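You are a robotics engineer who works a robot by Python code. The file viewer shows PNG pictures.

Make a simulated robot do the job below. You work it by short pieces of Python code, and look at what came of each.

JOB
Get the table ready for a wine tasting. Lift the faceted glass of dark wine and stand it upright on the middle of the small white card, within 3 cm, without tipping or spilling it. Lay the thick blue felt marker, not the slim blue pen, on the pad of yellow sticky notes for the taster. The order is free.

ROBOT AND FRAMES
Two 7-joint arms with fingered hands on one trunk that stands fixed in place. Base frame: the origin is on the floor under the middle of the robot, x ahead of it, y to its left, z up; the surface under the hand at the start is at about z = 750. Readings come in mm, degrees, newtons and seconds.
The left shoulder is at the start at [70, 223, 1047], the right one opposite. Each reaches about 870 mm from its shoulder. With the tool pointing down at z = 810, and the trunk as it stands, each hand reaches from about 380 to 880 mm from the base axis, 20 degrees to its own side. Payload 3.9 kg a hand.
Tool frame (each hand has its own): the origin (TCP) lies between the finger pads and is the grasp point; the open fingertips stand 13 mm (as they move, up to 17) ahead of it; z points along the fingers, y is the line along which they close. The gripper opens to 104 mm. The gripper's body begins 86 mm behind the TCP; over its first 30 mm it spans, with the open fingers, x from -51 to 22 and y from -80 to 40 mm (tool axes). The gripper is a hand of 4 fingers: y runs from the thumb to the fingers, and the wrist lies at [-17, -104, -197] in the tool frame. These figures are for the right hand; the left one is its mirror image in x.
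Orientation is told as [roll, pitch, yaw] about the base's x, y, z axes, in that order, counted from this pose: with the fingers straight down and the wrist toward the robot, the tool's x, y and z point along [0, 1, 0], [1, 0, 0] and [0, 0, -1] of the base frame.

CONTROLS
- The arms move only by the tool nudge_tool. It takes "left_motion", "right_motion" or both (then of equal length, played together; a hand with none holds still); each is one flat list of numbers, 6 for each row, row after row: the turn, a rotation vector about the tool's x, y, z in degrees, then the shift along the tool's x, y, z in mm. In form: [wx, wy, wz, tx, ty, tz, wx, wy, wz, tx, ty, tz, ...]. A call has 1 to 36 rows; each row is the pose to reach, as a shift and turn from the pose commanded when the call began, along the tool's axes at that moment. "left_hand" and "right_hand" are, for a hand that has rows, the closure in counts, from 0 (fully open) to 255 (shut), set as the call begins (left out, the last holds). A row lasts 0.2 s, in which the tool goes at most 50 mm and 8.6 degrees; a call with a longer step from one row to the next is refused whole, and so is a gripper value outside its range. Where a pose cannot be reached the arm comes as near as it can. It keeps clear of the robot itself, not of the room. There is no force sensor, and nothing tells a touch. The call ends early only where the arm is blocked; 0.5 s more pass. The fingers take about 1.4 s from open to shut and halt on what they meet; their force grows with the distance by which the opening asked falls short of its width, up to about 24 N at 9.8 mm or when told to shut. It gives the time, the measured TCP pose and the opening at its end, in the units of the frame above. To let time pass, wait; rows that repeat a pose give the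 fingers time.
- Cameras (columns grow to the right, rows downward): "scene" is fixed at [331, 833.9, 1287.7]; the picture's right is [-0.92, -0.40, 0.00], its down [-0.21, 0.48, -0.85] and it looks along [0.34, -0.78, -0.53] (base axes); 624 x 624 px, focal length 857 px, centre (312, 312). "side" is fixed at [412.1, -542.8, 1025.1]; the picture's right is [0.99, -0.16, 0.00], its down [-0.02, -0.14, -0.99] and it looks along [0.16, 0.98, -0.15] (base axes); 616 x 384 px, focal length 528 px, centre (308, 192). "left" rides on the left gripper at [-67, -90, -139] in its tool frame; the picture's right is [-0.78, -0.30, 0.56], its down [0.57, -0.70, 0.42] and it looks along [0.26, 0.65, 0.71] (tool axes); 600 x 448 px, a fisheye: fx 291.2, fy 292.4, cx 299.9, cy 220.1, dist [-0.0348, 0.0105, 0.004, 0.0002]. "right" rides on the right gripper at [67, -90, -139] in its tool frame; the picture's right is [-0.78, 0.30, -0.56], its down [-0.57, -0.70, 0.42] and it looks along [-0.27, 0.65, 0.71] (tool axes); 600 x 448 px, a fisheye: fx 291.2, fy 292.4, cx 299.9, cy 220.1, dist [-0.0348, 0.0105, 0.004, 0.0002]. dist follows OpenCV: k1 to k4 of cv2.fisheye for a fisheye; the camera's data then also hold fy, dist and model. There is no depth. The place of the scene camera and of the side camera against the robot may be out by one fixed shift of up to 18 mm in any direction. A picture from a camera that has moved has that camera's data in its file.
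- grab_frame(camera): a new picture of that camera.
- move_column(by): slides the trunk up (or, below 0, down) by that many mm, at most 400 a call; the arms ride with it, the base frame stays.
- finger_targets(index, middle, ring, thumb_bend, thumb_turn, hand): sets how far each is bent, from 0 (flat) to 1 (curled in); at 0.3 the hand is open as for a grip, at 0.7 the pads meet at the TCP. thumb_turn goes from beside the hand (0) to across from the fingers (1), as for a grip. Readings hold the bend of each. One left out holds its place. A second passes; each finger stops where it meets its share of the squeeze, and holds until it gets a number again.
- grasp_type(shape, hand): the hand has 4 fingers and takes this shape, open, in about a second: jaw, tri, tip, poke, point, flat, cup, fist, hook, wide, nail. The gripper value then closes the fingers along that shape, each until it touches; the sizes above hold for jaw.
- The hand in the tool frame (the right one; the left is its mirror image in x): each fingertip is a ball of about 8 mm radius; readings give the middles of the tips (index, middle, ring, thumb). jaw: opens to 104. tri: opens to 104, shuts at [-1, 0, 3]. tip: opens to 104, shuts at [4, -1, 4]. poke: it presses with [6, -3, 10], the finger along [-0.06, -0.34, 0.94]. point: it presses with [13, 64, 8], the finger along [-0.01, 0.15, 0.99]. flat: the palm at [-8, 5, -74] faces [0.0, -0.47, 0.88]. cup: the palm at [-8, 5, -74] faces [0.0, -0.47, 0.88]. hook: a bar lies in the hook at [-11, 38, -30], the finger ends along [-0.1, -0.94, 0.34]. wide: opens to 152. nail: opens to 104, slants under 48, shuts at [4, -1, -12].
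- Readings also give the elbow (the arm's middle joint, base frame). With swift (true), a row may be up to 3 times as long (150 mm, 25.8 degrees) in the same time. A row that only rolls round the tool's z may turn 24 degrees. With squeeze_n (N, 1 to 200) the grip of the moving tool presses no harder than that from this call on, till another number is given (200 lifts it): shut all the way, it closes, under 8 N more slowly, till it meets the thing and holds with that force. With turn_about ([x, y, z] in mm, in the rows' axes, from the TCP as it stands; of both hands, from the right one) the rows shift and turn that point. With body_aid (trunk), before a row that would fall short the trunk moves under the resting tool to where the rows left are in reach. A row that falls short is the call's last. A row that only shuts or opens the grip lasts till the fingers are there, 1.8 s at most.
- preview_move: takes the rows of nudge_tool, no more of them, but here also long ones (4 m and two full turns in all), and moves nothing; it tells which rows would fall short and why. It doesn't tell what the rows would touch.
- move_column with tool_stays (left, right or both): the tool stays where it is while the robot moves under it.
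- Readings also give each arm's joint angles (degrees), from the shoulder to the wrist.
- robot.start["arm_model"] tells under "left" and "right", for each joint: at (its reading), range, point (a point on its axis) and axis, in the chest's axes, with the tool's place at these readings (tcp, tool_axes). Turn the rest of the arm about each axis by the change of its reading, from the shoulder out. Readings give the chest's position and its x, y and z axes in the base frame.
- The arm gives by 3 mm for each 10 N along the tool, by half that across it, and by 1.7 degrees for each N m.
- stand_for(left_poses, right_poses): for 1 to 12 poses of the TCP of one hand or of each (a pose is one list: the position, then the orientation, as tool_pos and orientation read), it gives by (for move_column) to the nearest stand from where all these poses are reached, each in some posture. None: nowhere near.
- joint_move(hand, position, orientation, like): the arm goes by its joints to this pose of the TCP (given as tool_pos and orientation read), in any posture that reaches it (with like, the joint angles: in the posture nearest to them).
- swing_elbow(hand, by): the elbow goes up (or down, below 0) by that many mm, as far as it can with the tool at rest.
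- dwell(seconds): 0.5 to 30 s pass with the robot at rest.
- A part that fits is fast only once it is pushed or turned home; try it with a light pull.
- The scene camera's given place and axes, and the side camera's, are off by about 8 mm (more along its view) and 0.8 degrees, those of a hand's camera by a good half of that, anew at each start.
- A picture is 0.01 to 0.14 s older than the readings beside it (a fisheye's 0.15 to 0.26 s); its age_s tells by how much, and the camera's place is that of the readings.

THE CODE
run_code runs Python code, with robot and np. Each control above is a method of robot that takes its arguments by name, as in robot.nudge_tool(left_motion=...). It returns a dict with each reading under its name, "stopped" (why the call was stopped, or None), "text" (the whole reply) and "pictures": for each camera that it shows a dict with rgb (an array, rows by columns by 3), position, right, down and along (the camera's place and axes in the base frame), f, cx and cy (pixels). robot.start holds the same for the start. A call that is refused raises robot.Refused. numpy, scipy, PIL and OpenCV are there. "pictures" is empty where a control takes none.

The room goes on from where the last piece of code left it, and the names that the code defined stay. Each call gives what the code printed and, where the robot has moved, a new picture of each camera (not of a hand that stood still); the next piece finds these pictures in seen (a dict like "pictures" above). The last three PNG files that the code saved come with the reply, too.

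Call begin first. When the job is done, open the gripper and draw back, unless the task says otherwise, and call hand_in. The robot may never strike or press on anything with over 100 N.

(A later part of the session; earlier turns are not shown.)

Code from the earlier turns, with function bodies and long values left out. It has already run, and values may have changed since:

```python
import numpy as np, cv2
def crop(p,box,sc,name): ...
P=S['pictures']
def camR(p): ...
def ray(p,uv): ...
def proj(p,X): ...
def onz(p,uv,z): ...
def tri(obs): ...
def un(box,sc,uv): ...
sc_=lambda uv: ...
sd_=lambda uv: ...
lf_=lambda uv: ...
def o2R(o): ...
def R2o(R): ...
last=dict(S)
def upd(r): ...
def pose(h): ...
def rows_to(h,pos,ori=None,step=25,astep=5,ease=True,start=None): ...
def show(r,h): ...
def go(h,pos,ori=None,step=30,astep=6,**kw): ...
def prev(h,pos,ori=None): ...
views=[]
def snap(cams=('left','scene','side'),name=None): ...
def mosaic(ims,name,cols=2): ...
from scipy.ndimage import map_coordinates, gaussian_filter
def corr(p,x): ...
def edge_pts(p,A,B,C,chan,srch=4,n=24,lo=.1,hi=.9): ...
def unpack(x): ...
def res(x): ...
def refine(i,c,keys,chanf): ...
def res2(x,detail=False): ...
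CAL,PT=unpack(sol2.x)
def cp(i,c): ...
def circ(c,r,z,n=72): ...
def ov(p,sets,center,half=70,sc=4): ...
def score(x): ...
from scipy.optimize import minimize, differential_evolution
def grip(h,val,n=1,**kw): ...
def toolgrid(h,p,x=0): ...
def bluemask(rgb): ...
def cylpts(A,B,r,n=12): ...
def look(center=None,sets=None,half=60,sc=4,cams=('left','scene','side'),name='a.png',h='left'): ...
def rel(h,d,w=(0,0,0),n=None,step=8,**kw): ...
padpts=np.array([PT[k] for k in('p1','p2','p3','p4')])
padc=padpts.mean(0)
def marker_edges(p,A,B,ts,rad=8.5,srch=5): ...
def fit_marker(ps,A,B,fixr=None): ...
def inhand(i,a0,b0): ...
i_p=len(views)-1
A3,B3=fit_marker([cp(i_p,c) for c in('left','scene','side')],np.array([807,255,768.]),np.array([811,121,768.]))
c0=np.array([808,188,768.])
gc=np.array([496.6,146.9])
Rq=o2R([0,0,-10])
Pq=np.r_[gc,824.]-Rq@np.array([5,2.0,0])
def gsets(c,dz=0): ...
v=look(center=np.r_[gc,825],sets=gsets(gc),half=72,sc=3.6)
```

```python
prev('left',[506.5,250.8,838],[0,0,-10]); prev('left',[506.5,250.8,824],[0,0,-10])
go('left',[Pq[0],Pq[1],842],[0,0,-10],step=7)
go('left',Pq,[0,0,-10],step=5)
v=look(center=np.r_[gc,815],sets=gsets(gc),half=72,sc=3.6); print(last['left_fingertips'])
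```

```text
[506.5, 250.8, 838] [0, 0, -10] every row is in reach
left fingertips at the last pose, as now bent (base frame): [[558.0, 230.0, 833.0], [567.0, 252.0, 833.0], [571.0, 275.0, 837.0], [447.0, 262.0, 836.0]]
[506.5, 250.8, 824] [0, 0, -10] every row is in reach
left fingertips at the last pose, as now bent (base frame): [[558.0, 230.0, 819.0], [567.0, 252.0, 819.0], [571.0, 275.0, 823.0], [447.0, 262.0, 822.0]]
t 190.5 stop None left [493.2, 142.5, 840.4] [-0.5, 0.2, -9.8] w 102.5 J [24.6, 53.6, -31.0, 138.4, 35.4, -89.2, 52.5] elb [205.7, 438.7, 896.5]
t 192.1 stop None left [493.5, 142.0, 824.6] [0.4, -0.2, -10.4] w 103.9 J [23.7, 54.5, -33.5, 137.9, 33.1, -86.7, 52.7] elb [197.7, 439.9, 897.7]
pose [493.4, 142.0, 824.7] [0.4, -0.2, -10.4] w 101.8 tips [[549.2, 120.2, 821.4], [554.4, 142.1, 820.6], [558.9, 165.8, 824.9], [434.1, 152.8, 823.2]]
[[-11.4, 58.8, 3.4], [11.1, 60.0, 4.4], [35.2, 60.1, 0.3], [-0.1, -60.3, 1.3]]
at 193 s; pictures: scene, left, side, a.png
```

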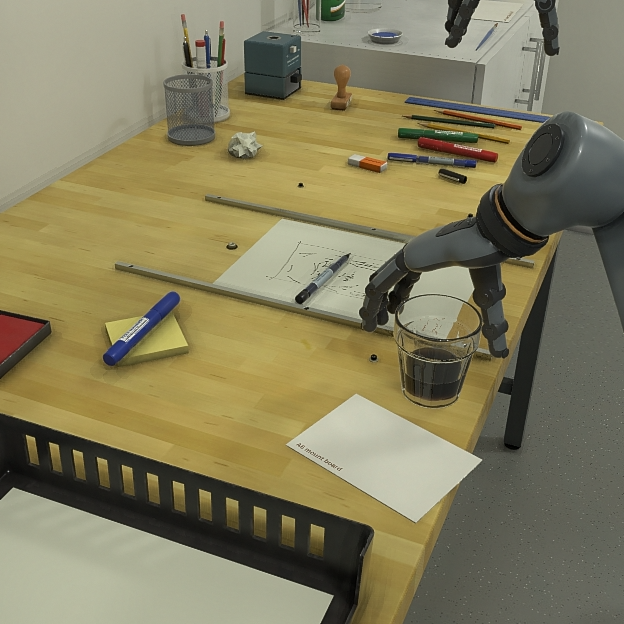

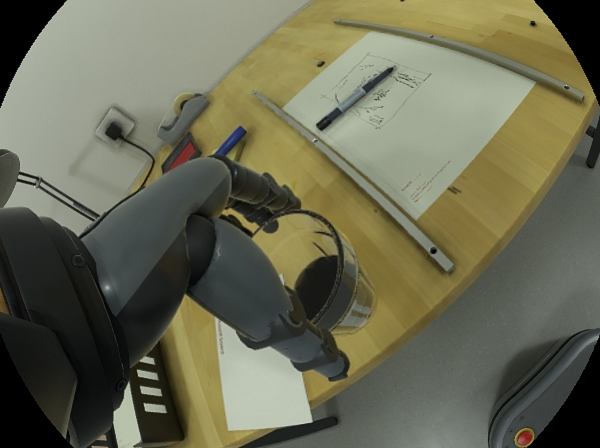

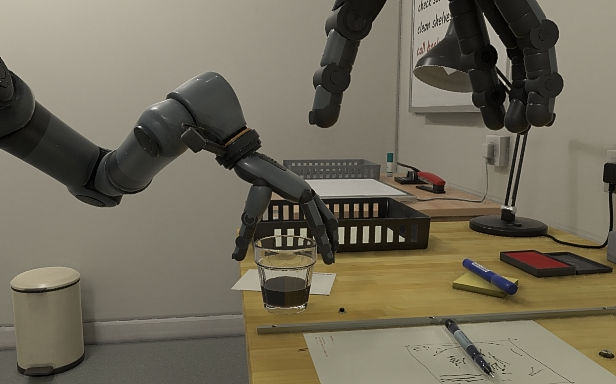

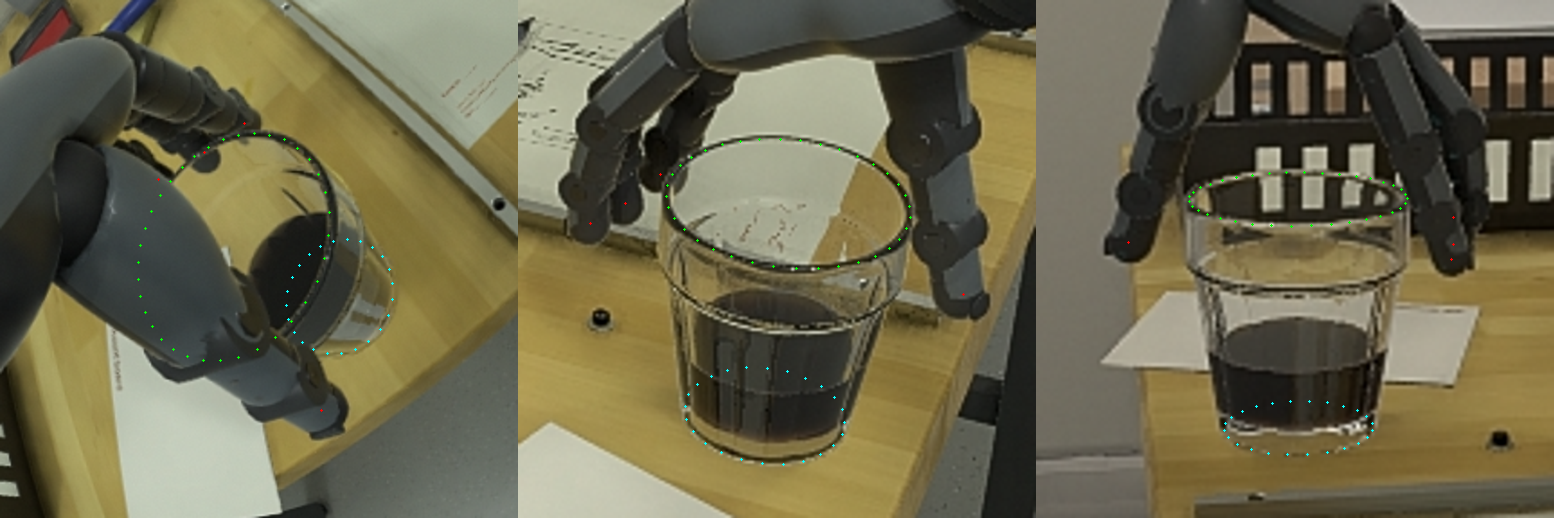

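```python
rel('left',[1.3,0,-1.0])
grip('left',32,3,squeeze_n=4)
grip('left',255,6,squeeze_n=4)
v=look(center=np.r_[gc,815],sets=gsets(gc),half=72,sc=3.6); print(last['left_fingertips'],last['left_bend'])
```

```text
t 195.9 None [494.8, 142.5, 824.0] [0.4, -0.2, -10.4] w 101.8 d [ 1.4  0.5 -0.7] [[-11.4, 58.8, 3.4], [11.1, 60.0, 4.4], [35.2, 60.1, 0.3], [-0.1, -60.3, 1.3]]
t 197.0 val 32 w 87.7 bend [0.35, 0.35, 0.35, 0.37, 0.98] tips [[-12.1, 53.1, 4.1], [11.1, 52.6, 4.5], [33.6, 53.2, -0.3], [-0.2, -54.2, 2.1]] None
t 198.9 val 255 w 76.4 bend [0.4, 0.39, 0.44, 0.41, 0.99] tips [[-11.1, 45.8, 4.1], [10.7, 48.5, 4.1], [33.1, 39.8, -1.0], [0.1, -47.7, 2.6]] None
pose [494.6, 142.6, 823.9] [0.4, -0.2, -10.4] w 76.4 tips [[537.7, 123.4, 819.9], [544.3, 144.4, 820.0], [539.7, 168.0, 825.3], [447.7, 151.3, 821.1]]
[[-11.1, 45.8, 4.1], [10.7, 48.5, 4.1], [33.1, 39.8, -1.0], [0.1, -47.7, 2.6]] [0.4, 0.39, 0.44, 0.41, 0.99]
at 200 s; pictures: scene, left, side, a.png
```

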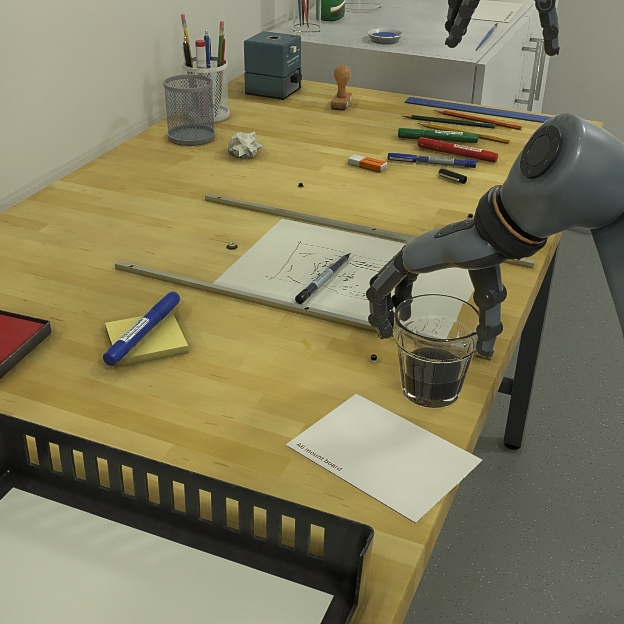

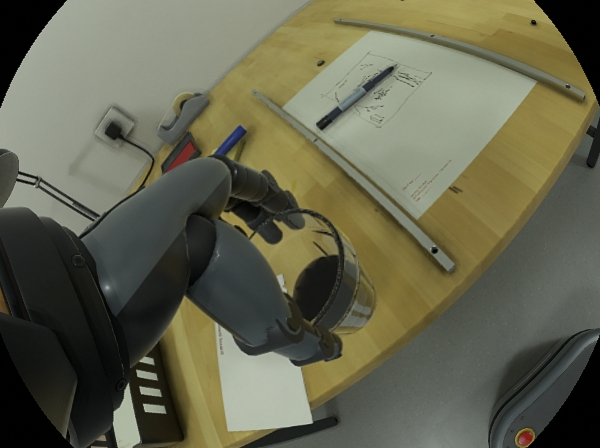

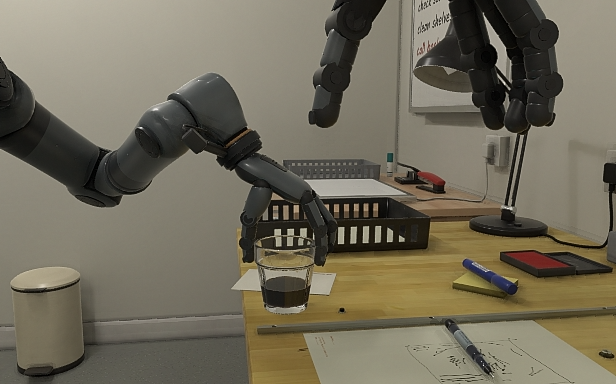

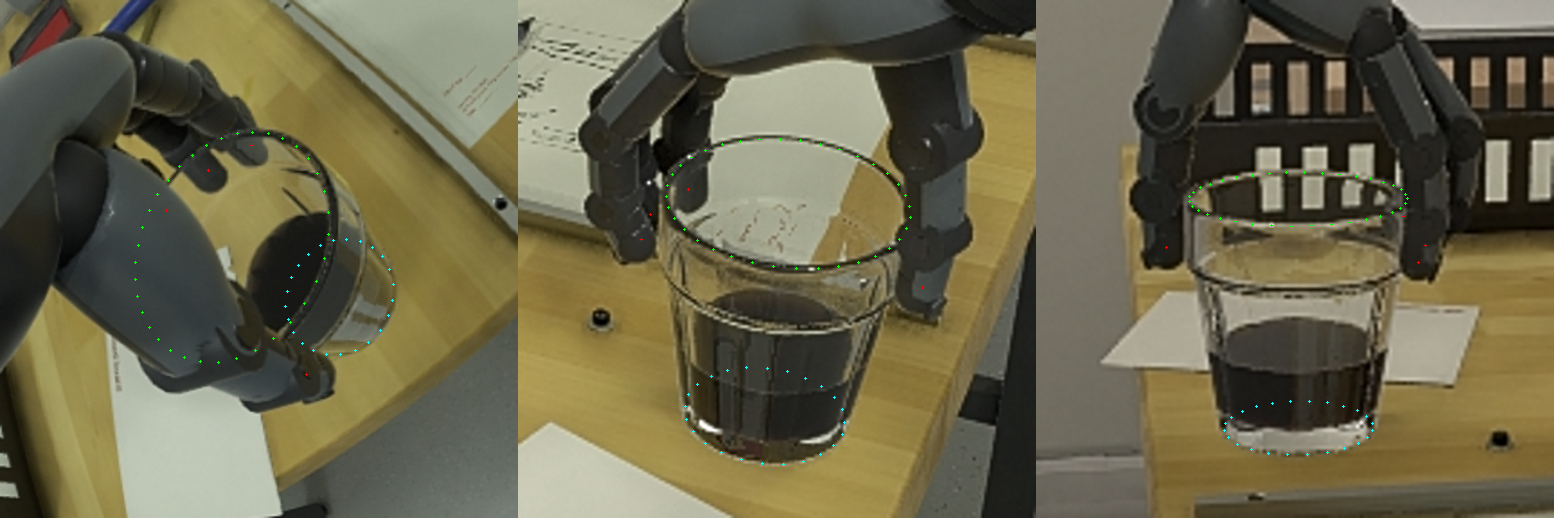

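```python
grip('left',255,5,squeeze_n=16)
pG,RG=pose('left')
rel('left',[0,0,7],step=3)
dz=pose('left')[0][2]-pG[2]
v=look(center=np.r_[gc,815],sets=gsets(gc+(pose('left')[0]-pG)[:2],dz),half=72,sc=3.6); print(last['left_fingertips'],last['left_bend'])
```

```text
t 203.2 val 255 w 77.1 bend [0.4, 0.39, 0.44, 0.41, 0.99] tips [[-11.1, 45.8, 4.1], [10.7, 48.5, 4.1], [33.1, 39.8, -1.0], [0.5, -46.0, 3.2]] None
t 204.6 None [495.4, 142.6, 830.8] [0.3, -0.2, -10.4] w 77.2 d [0.7 0.1 6.6] [[-11.1, 45.8, 4.1], [10.7, 48.5, 4.1], [33.1, 39.8, -1.0], [0.5, -46.0, 3.2]]
pose [495.4, 142.6, 830.6] [0.3, -0.2, -10.4] w 77.2 tips [[538.5, 123.4, 826.6], [545.1, 144.4, 826.7], [540.5, 168.0, 831.9], [450.3, 151.4, 827.2]]
[[-11.1, 45.8, 4.1], [10.7, 48.5, 4.1], [33.1, 39.8, -1.0], [0.5, -46.0, 3.2]] [0.4, 0.39, 0.44, 0.41, 0.99]
at 206 s; pictures: scene, left, side, a.png
```

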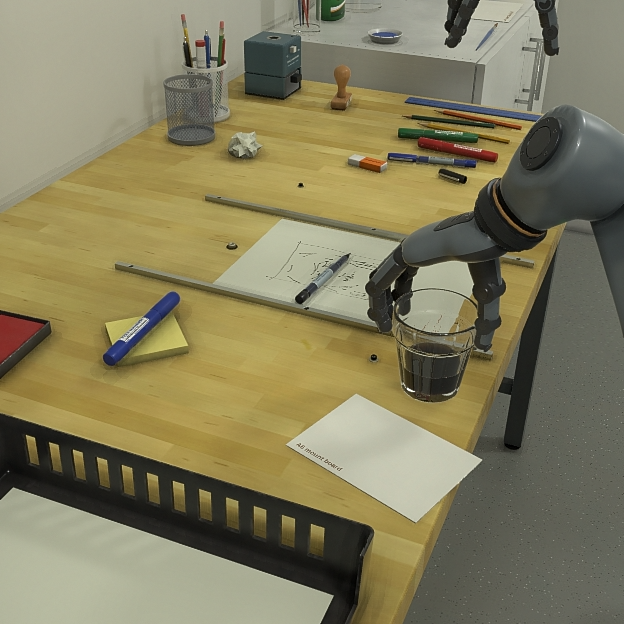

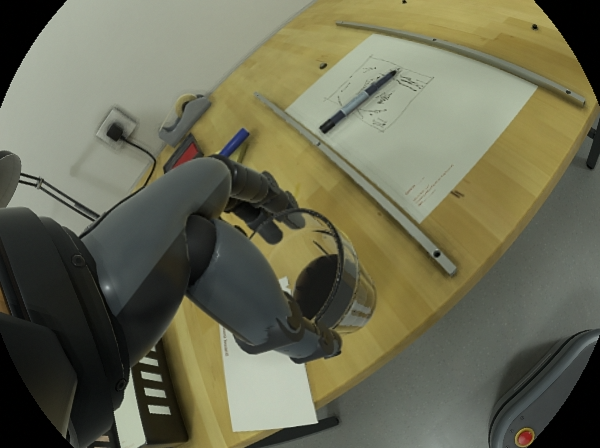

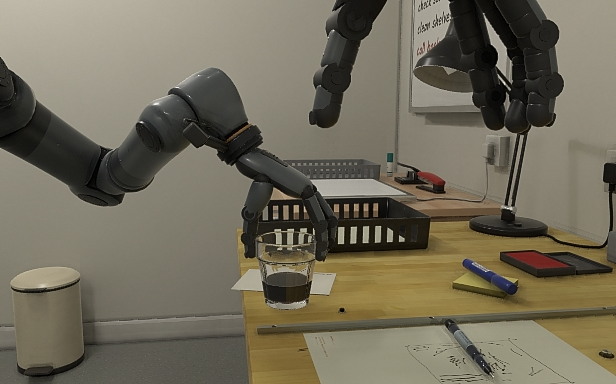

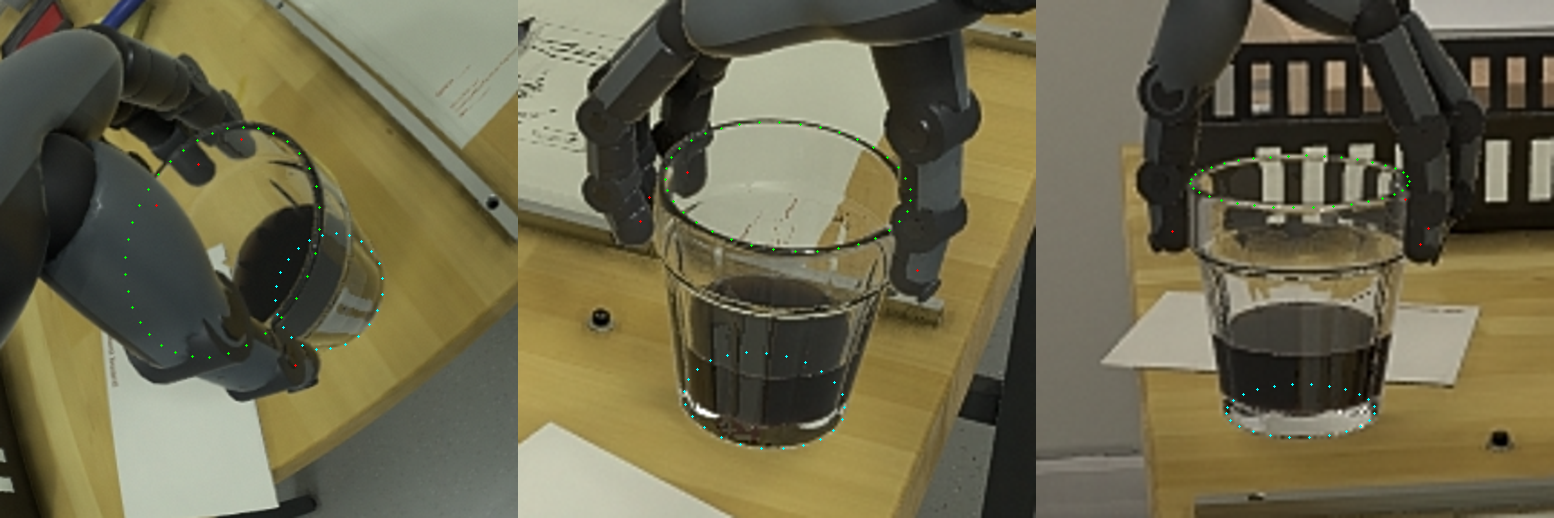

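```python
def fit_rim(i,x0,cams=('left','scene')):
    Gs={c:gaussian_filter(views[i][c]['rgb'].astype(float).mean(2),.6) for c in cams}
    def sc(x):
        s=0
        for c in cams:
            q=proj(cp(i,c),circ(x[:2],40.35,x[2],120)); s+=map_coordinates(Gs[c],[q[:,1],q[:,0]],order=1).mean()
        return s
    return minimize(sc,x0,method='Nelder-Mead',options={'initial_simplex':np.vstack([x0,x0+np.eye(3)*.7])}).x
def shift(a,b,box):
    x0,y0,x1,y1=box; f=lambda p:cv2.cvtColor(p['rgb'],cv2.COLOR_RGB2GRAY)[y0:y1,x0:x1].astype(np.float32)
    W=np.eye(2,3,dtype=np.float32); cc,W=cv2.findTransformECC(f(a),f(b),W,cv2.MOTION_TRANSLATION,(3,100,1e-6),None,3); return W[:,2],cc
va=views[-1]
upd(robot.dwell(seconds=5))
vb=snap()
print(last['left_tool_pos'],last['left_width'],last['left_fingertips'])
print('scene',shift(va['scene'],vb['scene'],(405,340,462,395)),'left',shift(va['left'],vb['left'],(305,250,350,310)),'side',shift(va['side'],vb['side'],(264,270,310,304)))
```

```text
[495.4, 142.6, 830.6] 76.9 [[-11.1, 45.8, 4.1], [10.7, 48.5, 4.1], [33.1, 39.8, -1.0], [1.5, -45.7, 2.6]]
scene (array([-0.36,  0.12], dtype=float32), 0.9803254855786432) left (array([-0.33, -0.13], dtype=float32), 0.9854527908546225) side (array([ 0.16, -0.06], dtype=float32), 0.992420124479127)
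at 214 s; pictures: scene, side
```

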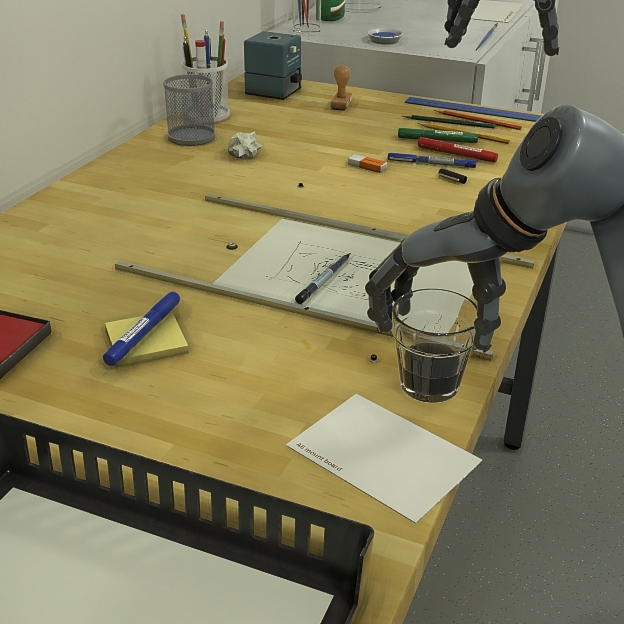

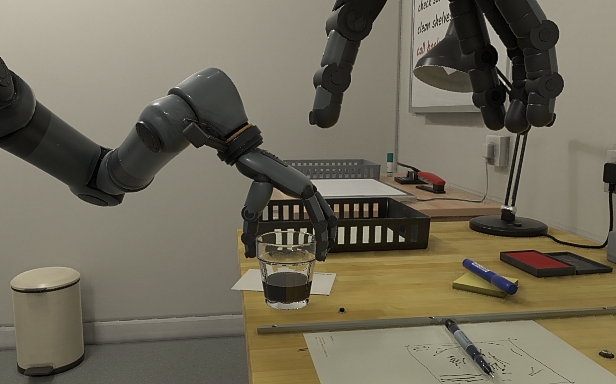

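```python
cardpts=np.array([PT[k] for k in('c1','c2','c3','c4')]); cc=cardpts.mean(0)
g=fit_rim(len(views)-1,np.array([497.5,147,846.])); off=g-pose('left')[0]; print('rim',g,'off',off,'card',cc)
rel('left',[0,0,19],step=4)
tgt=cc[:2]-off[:2]
r=rel('left',np.r_[tgt-pose('left')[0][:2],0],step=8)
rel('left',np.r_[tgt,832.5]-pose('left')[0],step=4)
p0=pose('left')[0]
v=look(center=np.r_[cc[:2],805],sets=gsets((p0+off)[:2],p0[2]+off[2]-839.4)+[np.vstack([cardpts,cc])],half=100,sc=2.6); print(last['left_fingertips'],last['left_bend'])
print(fit_rim(len(views)-1,p0+off),p0+off)
```

```text
rim [498.95 146.62 845.12] off [ 3.55  4.02 14.52] card [509.38 255.36 751.62]
t 218.1 None [494.9, 144.1, 848.5] [0.3, -0.2, -10.4] w 75.0 d [-0.5  1.5 17.9] [[-11.1, 45.8, 4.1], [10.7, 48.5, 4.1], [33.1, 39.8, -1.0], [0.6, -45.9, 3.4]]
t 222.9 None [506.5, 250.0, 849.5] [0.3, -0.2, -10.4] w 76.7 d [ 11.6 105.9   1. ] [[-11.1, 45.8, 4.1], [10.7, 48.5, 4.1], [33.1, 39.8, -1.0], [0.6, -45.9, 3.4]]
t 224.9 None [505.6, 251.9, 832.9] [0.3, -0.2, -10.4] w 76.7 d [ -0.9   1.9 -16.6] [[-11.1, 45.8, 4.1], [10.7, 48.5, 4.1], [33.1, 39.8, -1.0], [0.6, -45.9, 3.4]]
pose [505.7, 251.9, 832.9] [0.3, -0.2, -10.4] w 74.6 tips [[548.8, 232.7, 828.9], [555.4, 253.7, 829.0], [550.8, 277.3, 834.2], [461.0, 260.9, 829.2]]
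[[-11.1, 45.8, 4.1], [10.7, 48.5, 4.1], [33.1, 39.8, -1.0], [0.8, -45.6, 3.5]] [0.4, 0.39, 0.44, 0.43, 1.0]
[508.39 255.43 847.45] [509.15 255.92 847.42]
at 226 s; pictures: scene, left, side, a.png
```

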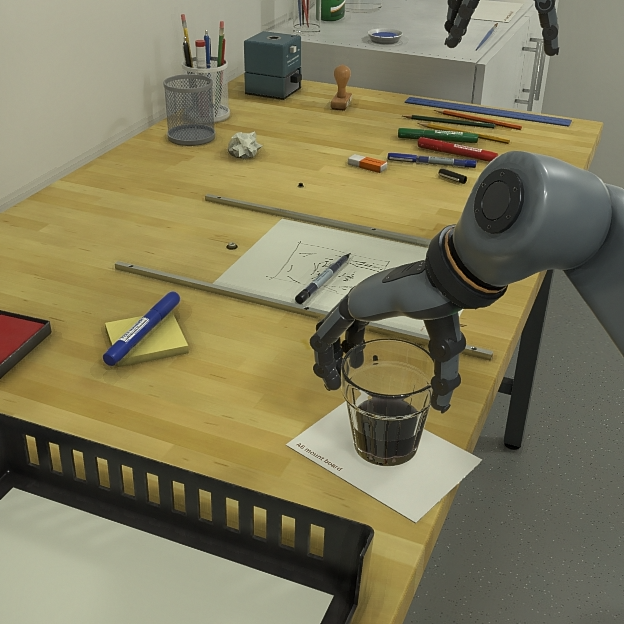

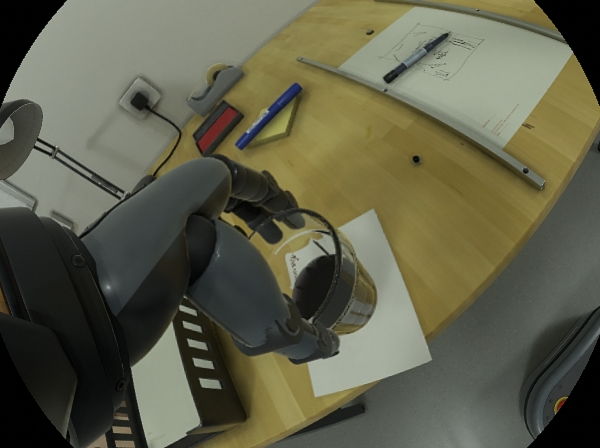

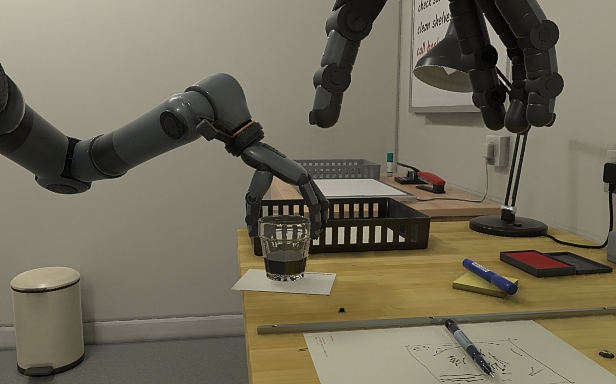

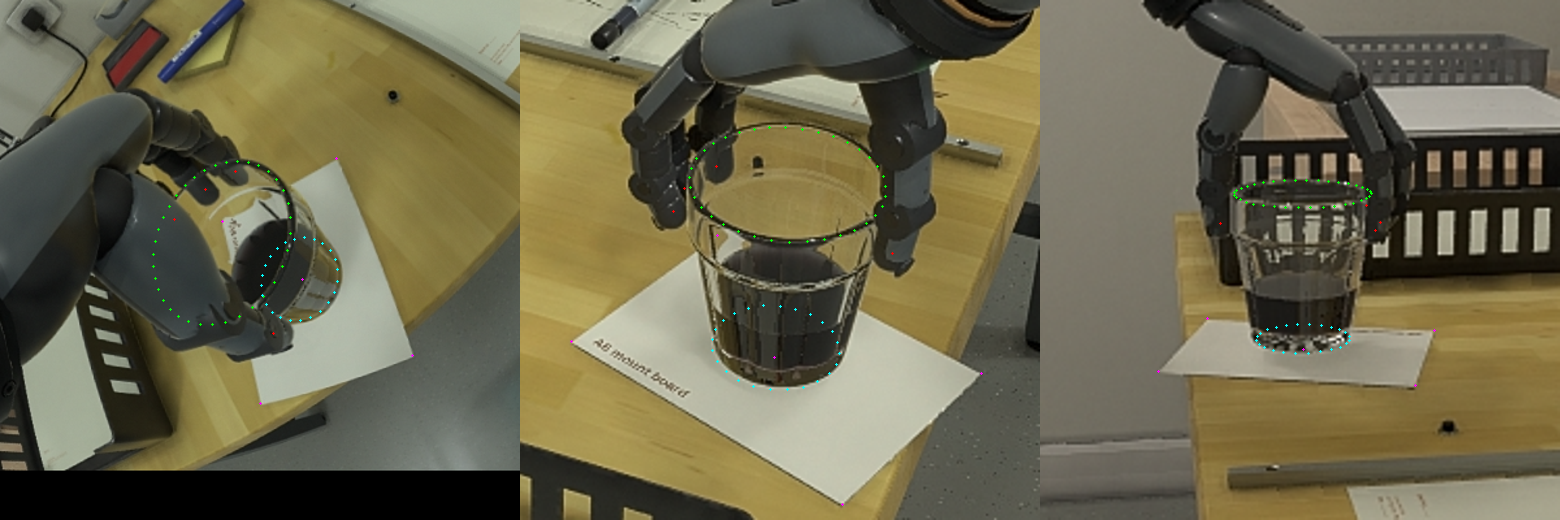

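```python
rel('left',[0.8,0.3,-5],step=2)
rel('left',[0,0,824.6-pose('left')[0][2]],step=1.2)
p0=pose('left')[0]
v=look(center=np.r_[cc[:2],800],sets=gsets(cc[:2],1.1)+[np.vstack([cardpts,cc])],half=72,sc=3.6); print(last['left_fingertips'],last['left_bend'])
print(fit_rim(len(views)-1,p0+off),p0+off)
```

```text
t 229.4 None [506.3, 250.7, 827.7] [0.3, -0.2, -10.4] w 75.7 d [ 0.6 -1.2 -5.2] [[-11.1, 45.8, 4.1], [10.7, 48.5, 4.1], [33.1, 39.8, -1.0], [-0.1, -46.0, 2.4]]
t 230.6 None [506.2, 250.8, 826.0] [0.4, -0.3, -10.5] w 75.7 d [-0.1  0.1 -1.7] [[-11.1, 45.8, 4.1], [10.7, 48.5, 4.1], [33.1, 39.8, -1.0], [-0.1, -46.0, 2.4]]
pose [506.0, 251.3, 826.0] [0.4, -0.3, -10.5] w 75.7 tips [[549.0, 232.1, 822.1], [555.7, 253.0, 822.2], [551.2, 276.6, 827.4], [460.8, 259.6, 823.4]]
[[-11.1, 45.8, 4.1], [10.7, 48.5, 4.1], [33.1, 39.8, -1.0], [-0.1, -46.0, 2.4]] [0.4, 0.39, 0.44, 0.43, 0.99]
[509.12 253.37 839.75] [509.75 254.82 840.52]
at 232 s; pictures: scene, left, side, a.png
```

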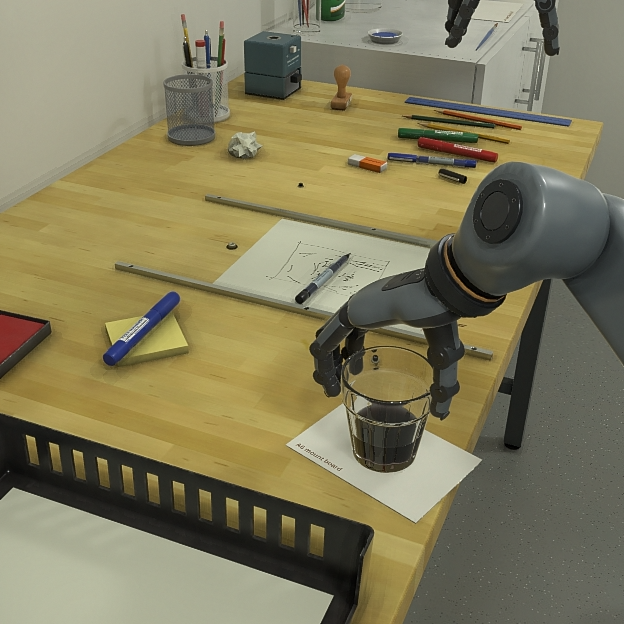

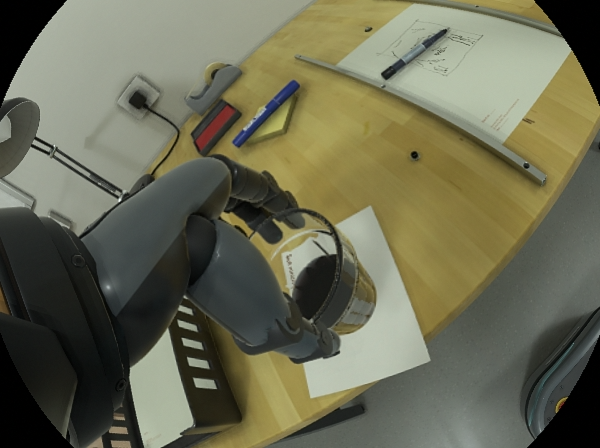

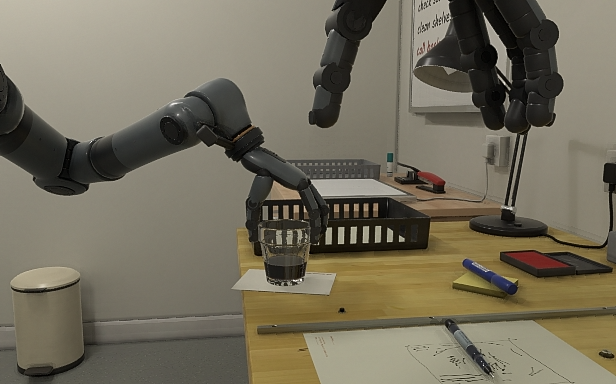

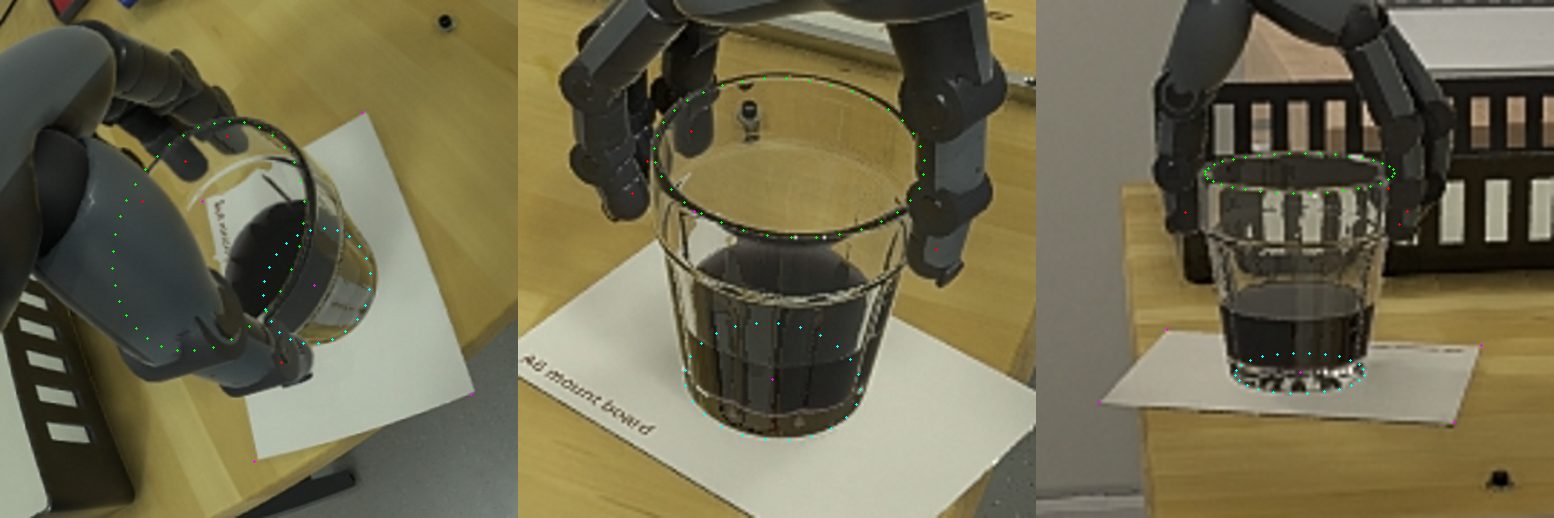

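```python
grip('left',255,3,squeeze_n=4)
grip('left',45,4)
grip('left',25,3)
grip('left',0,4)
v=look(center=np.r_[cc[:2],800],sets=gsets(cc[:2],1.1)+[np.vstack([cardpts,cc])],half=72,sc=3.6); print(last['left_fingertips'],last['left_bend'])
g=fit_rim(len(views)-1,np.r_[cc[:2],840.5]); p0,Rm=pose('left'); print(g,Rm.T@(g-p0))
```

```text
t 234.9 val 255 w 77.5 bend [0.4, 0.39, 0.44, 0.41, 0.99] tips [[-11.1, 45.8, 4.1], [10.7, 48.5, 4.1], [33.1, 39.8, -1.0], [0.3, -47.1, 3.4]] None
t 236.6 val 45 w 83.9 bend [0.37, 0.37, 0.37, 0.38, 0.99] tips [[-12.5, 51.1, 4.5], [11.5, 51.0, 4.2], [34.2, 51.8, 0.2], [0.0, -52.7, 3.3]] None
t 237.7 val 25 w 92.6 bend [0.34, 0.34, 0.34, 0.34, 0.98] tips [[-11.9, 54.0, 4.1], [10.0, 55.0, 3.8], [34.3, 53.8, 0.2], [-0.2, -55.8, 1.8]] None
t 243.7 val 0 w 96.6 bend [0.31, 0.3, 0.3, 0.36, 0.97] tips [[-12.0, 58.3, 2.3], [10.7, 58.2, 4.2], [35.2, 60.5, 0.0], [-0.2, -58.9, 1.0]] None
pose [506.1, 252.0, 825.4] [0.4, -0.2, -10.4] w 96.6 tips [[561.3, 229.7, 823.2], [565.3, 252.0, 821.5], [572.0, 275.7, 825.9], [448.1, 262.4, 824.2]]
[[-12.0, 58.3, 2.3], [10.7, 58.2, 4.2], [35.2, 60.5, 0.0], [-0.2, -58.9, 1.0]] [0.31, 0.3, 0.3, 0.36, 0.97]
[508.77 255.41 840.94] [  3.94   2.07 -15.5 ]
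at 245 s; pictures: scene, left, side, a.png
```

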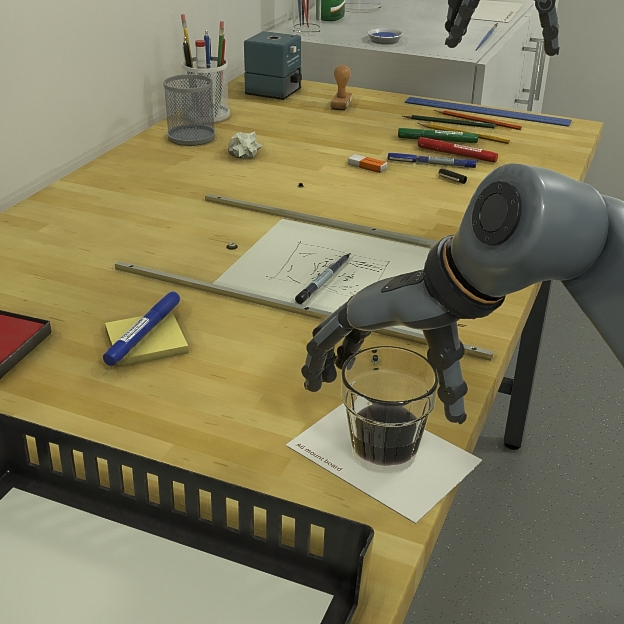

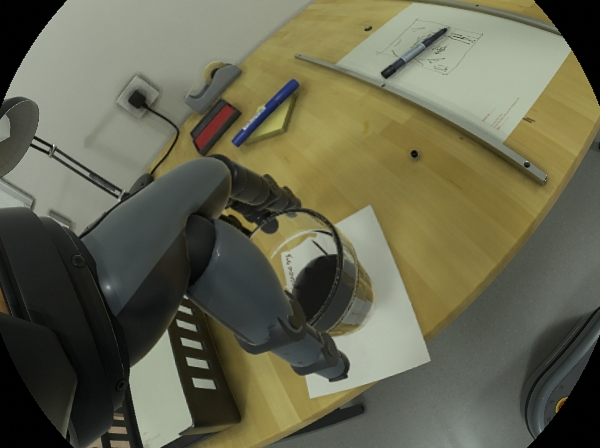

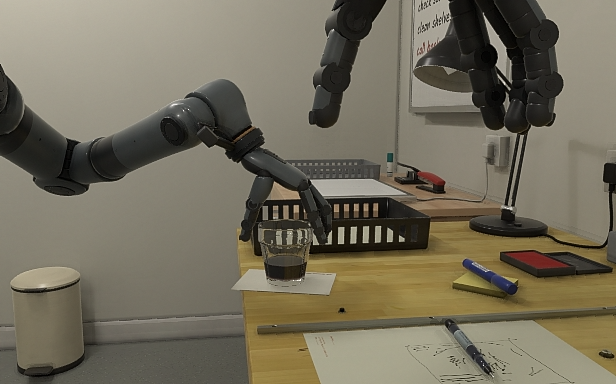

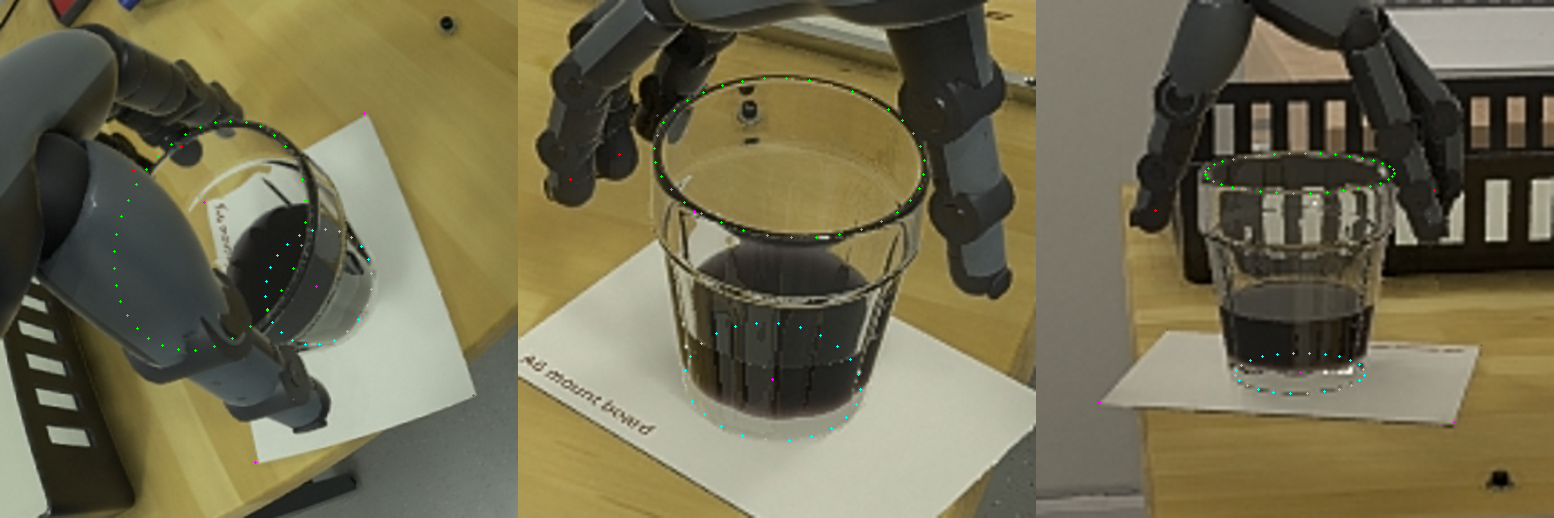

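```python
rel('left',[0,0,45],step=7)
go('left',[506,252,940],[0,0,-10],step=20)
go('left',[464,388,960],[0,0,0],step=25)
upd(robot.dwell(seconds=5))
v=snap(('left','scene','side','right')); i_f=len(views)-1
g=fit_rim(i_f,np.r_[cc[:2],840.5]); print('glass',g,'off centre',np.linalg.norm(g[:2]-cc[:2]))
A4,B4=fit_marker([cp(i_f,c) for c in('left','scene','side')],A3,B3); print('marker',(A4+B4)/2,'pad',padc)
mosaic([ov(cp(i_f,'left'),gsets(cc[:2],1.1)+[cardpts],np.r_[cc[:2],790],half=80,sc=3.2),ov(cp(i_f,'scene'),gsets(cc[:2],1.1)+[cardpts],np.r_[cc[:2],790],half=110,sc=512/220),ov(cp(i_f,'scene'),[padpts],padc,half=64,sc=4)],'a.png',3)
d=np.abs(gaussian_filter(v['scene']['rgb'].astype(float),(1,1,0))-gaussian_filter(P['scene']['rgb'].astype(float),(1,1,0))).max(2)
d2=np.abs(gaussian_filter(v['side']['rgb'].astype(float),(1,1,0))-gaussian_filter(P['side']['rgb'].astype(float),(1,1,0))).max(2)
mosaic([np.repeat(np.clip(x*4,0,255).astype(np.uint8)[...,None],3,2) for x in(d,d2)],'b.png',2)
print(last['left_width'],last['right_width'])
```

```text
t 249.3 None [506.7, 251.8, 869.1] [0.3, -0.2, -10.4] w 96.6 d [ 0.6 -0.2 43.7] [[-12.0, 58.3, 2.3], [10.7, 58.2, 4.2], [35.2, 60.5, 0.0], [-0.2, -58.9, 1.0]]
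t 251.0 stop None left [504.2, 251.9, 941.5] [0.3, -0.3, -9.9] w 96.6 J [21.3, 65.9, -2.7, 136.0, 61.5, -90.9, 39.7] elb [176.6, 483.3, 953.1]
t 253.1 stop None left [464.8, 387.3, 956.9] [-0.5, 0.2, -0.2] w 96.6 J [1.5, 63.0, 26.6, 132.8, 66.4, -96.2, 27.9] elb [101.2, 487.8, 929.0]
glass [508.58 254.42 839.76] off centre 1.2316650290272866
fit [807.8  255.03 767.99] [811.22 121.01 768.52] r [7.94 8.36] n 130 med 0.22857347561533636
marker [809.51 188.02 768.25] pad [807.59 188.79 759.48]
96.6 95.1
at 260 s; pictures: scene, left, side, a.png, b.png
```

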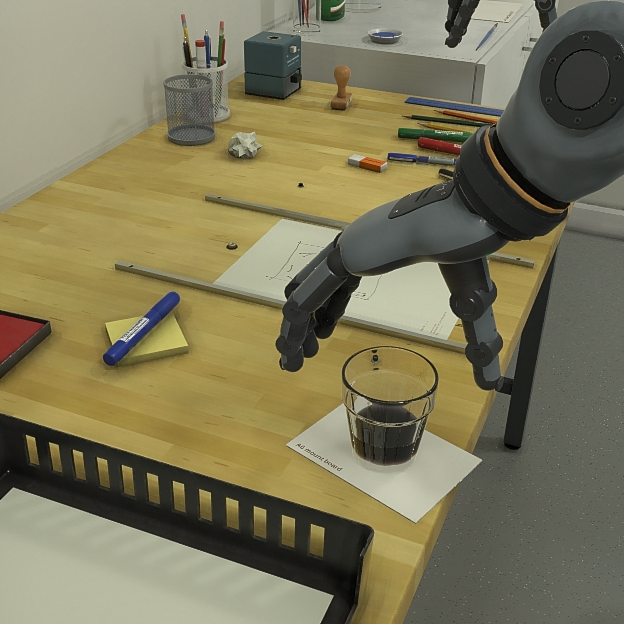

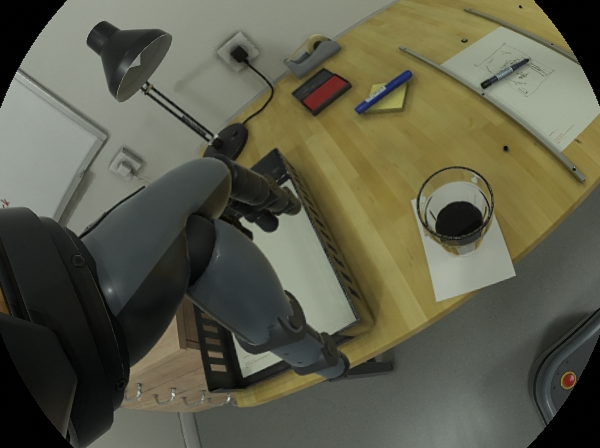

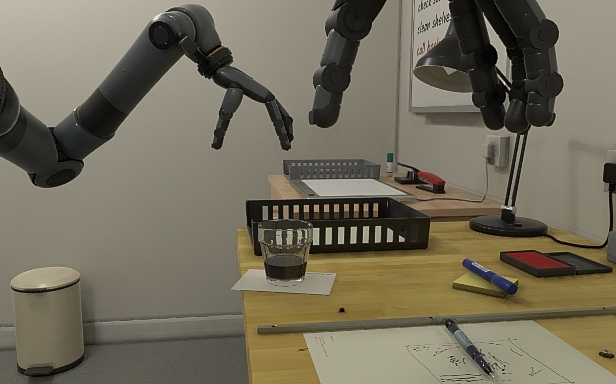

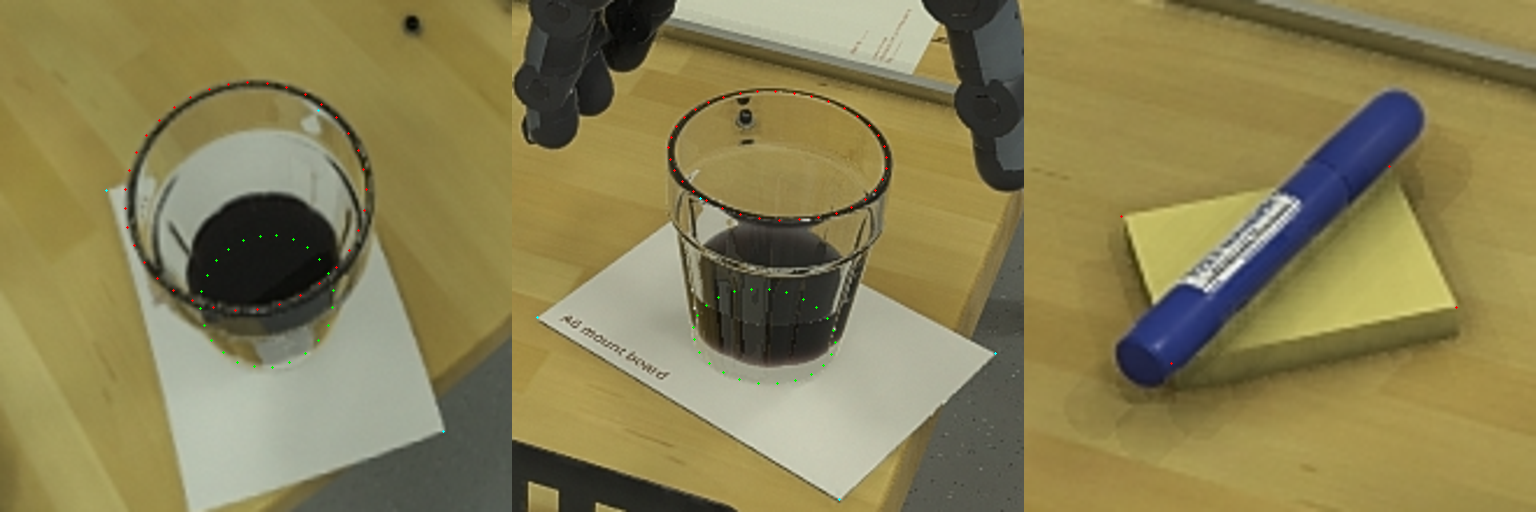

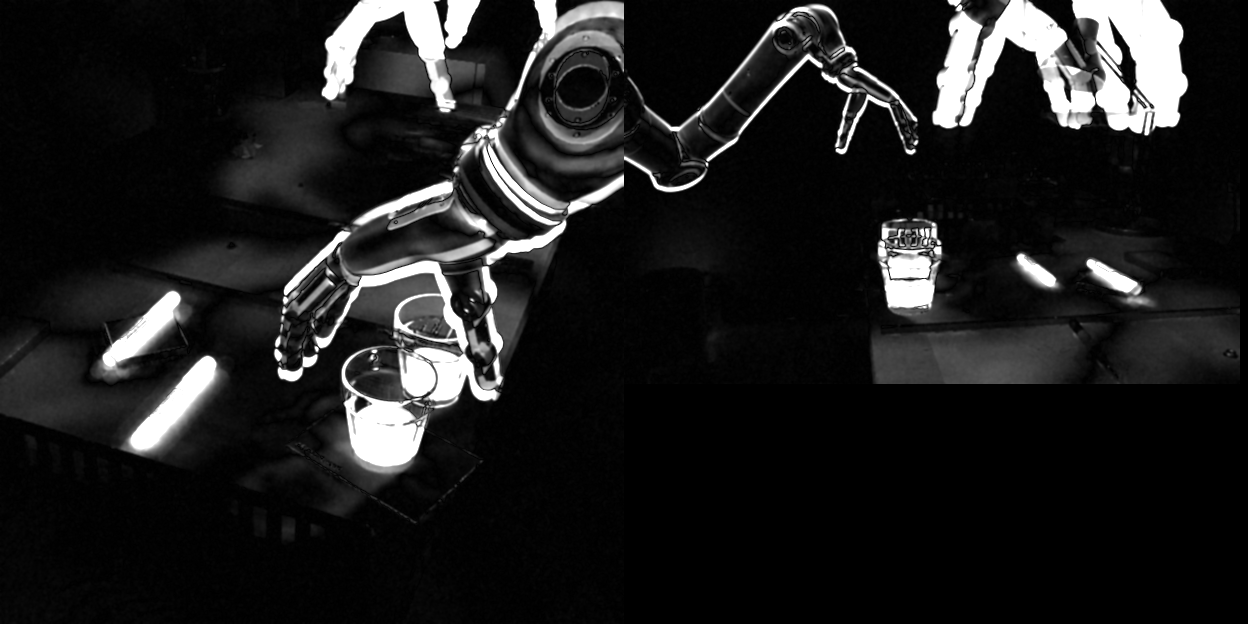

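Request:
hand_in()

```text
Handed in.
```

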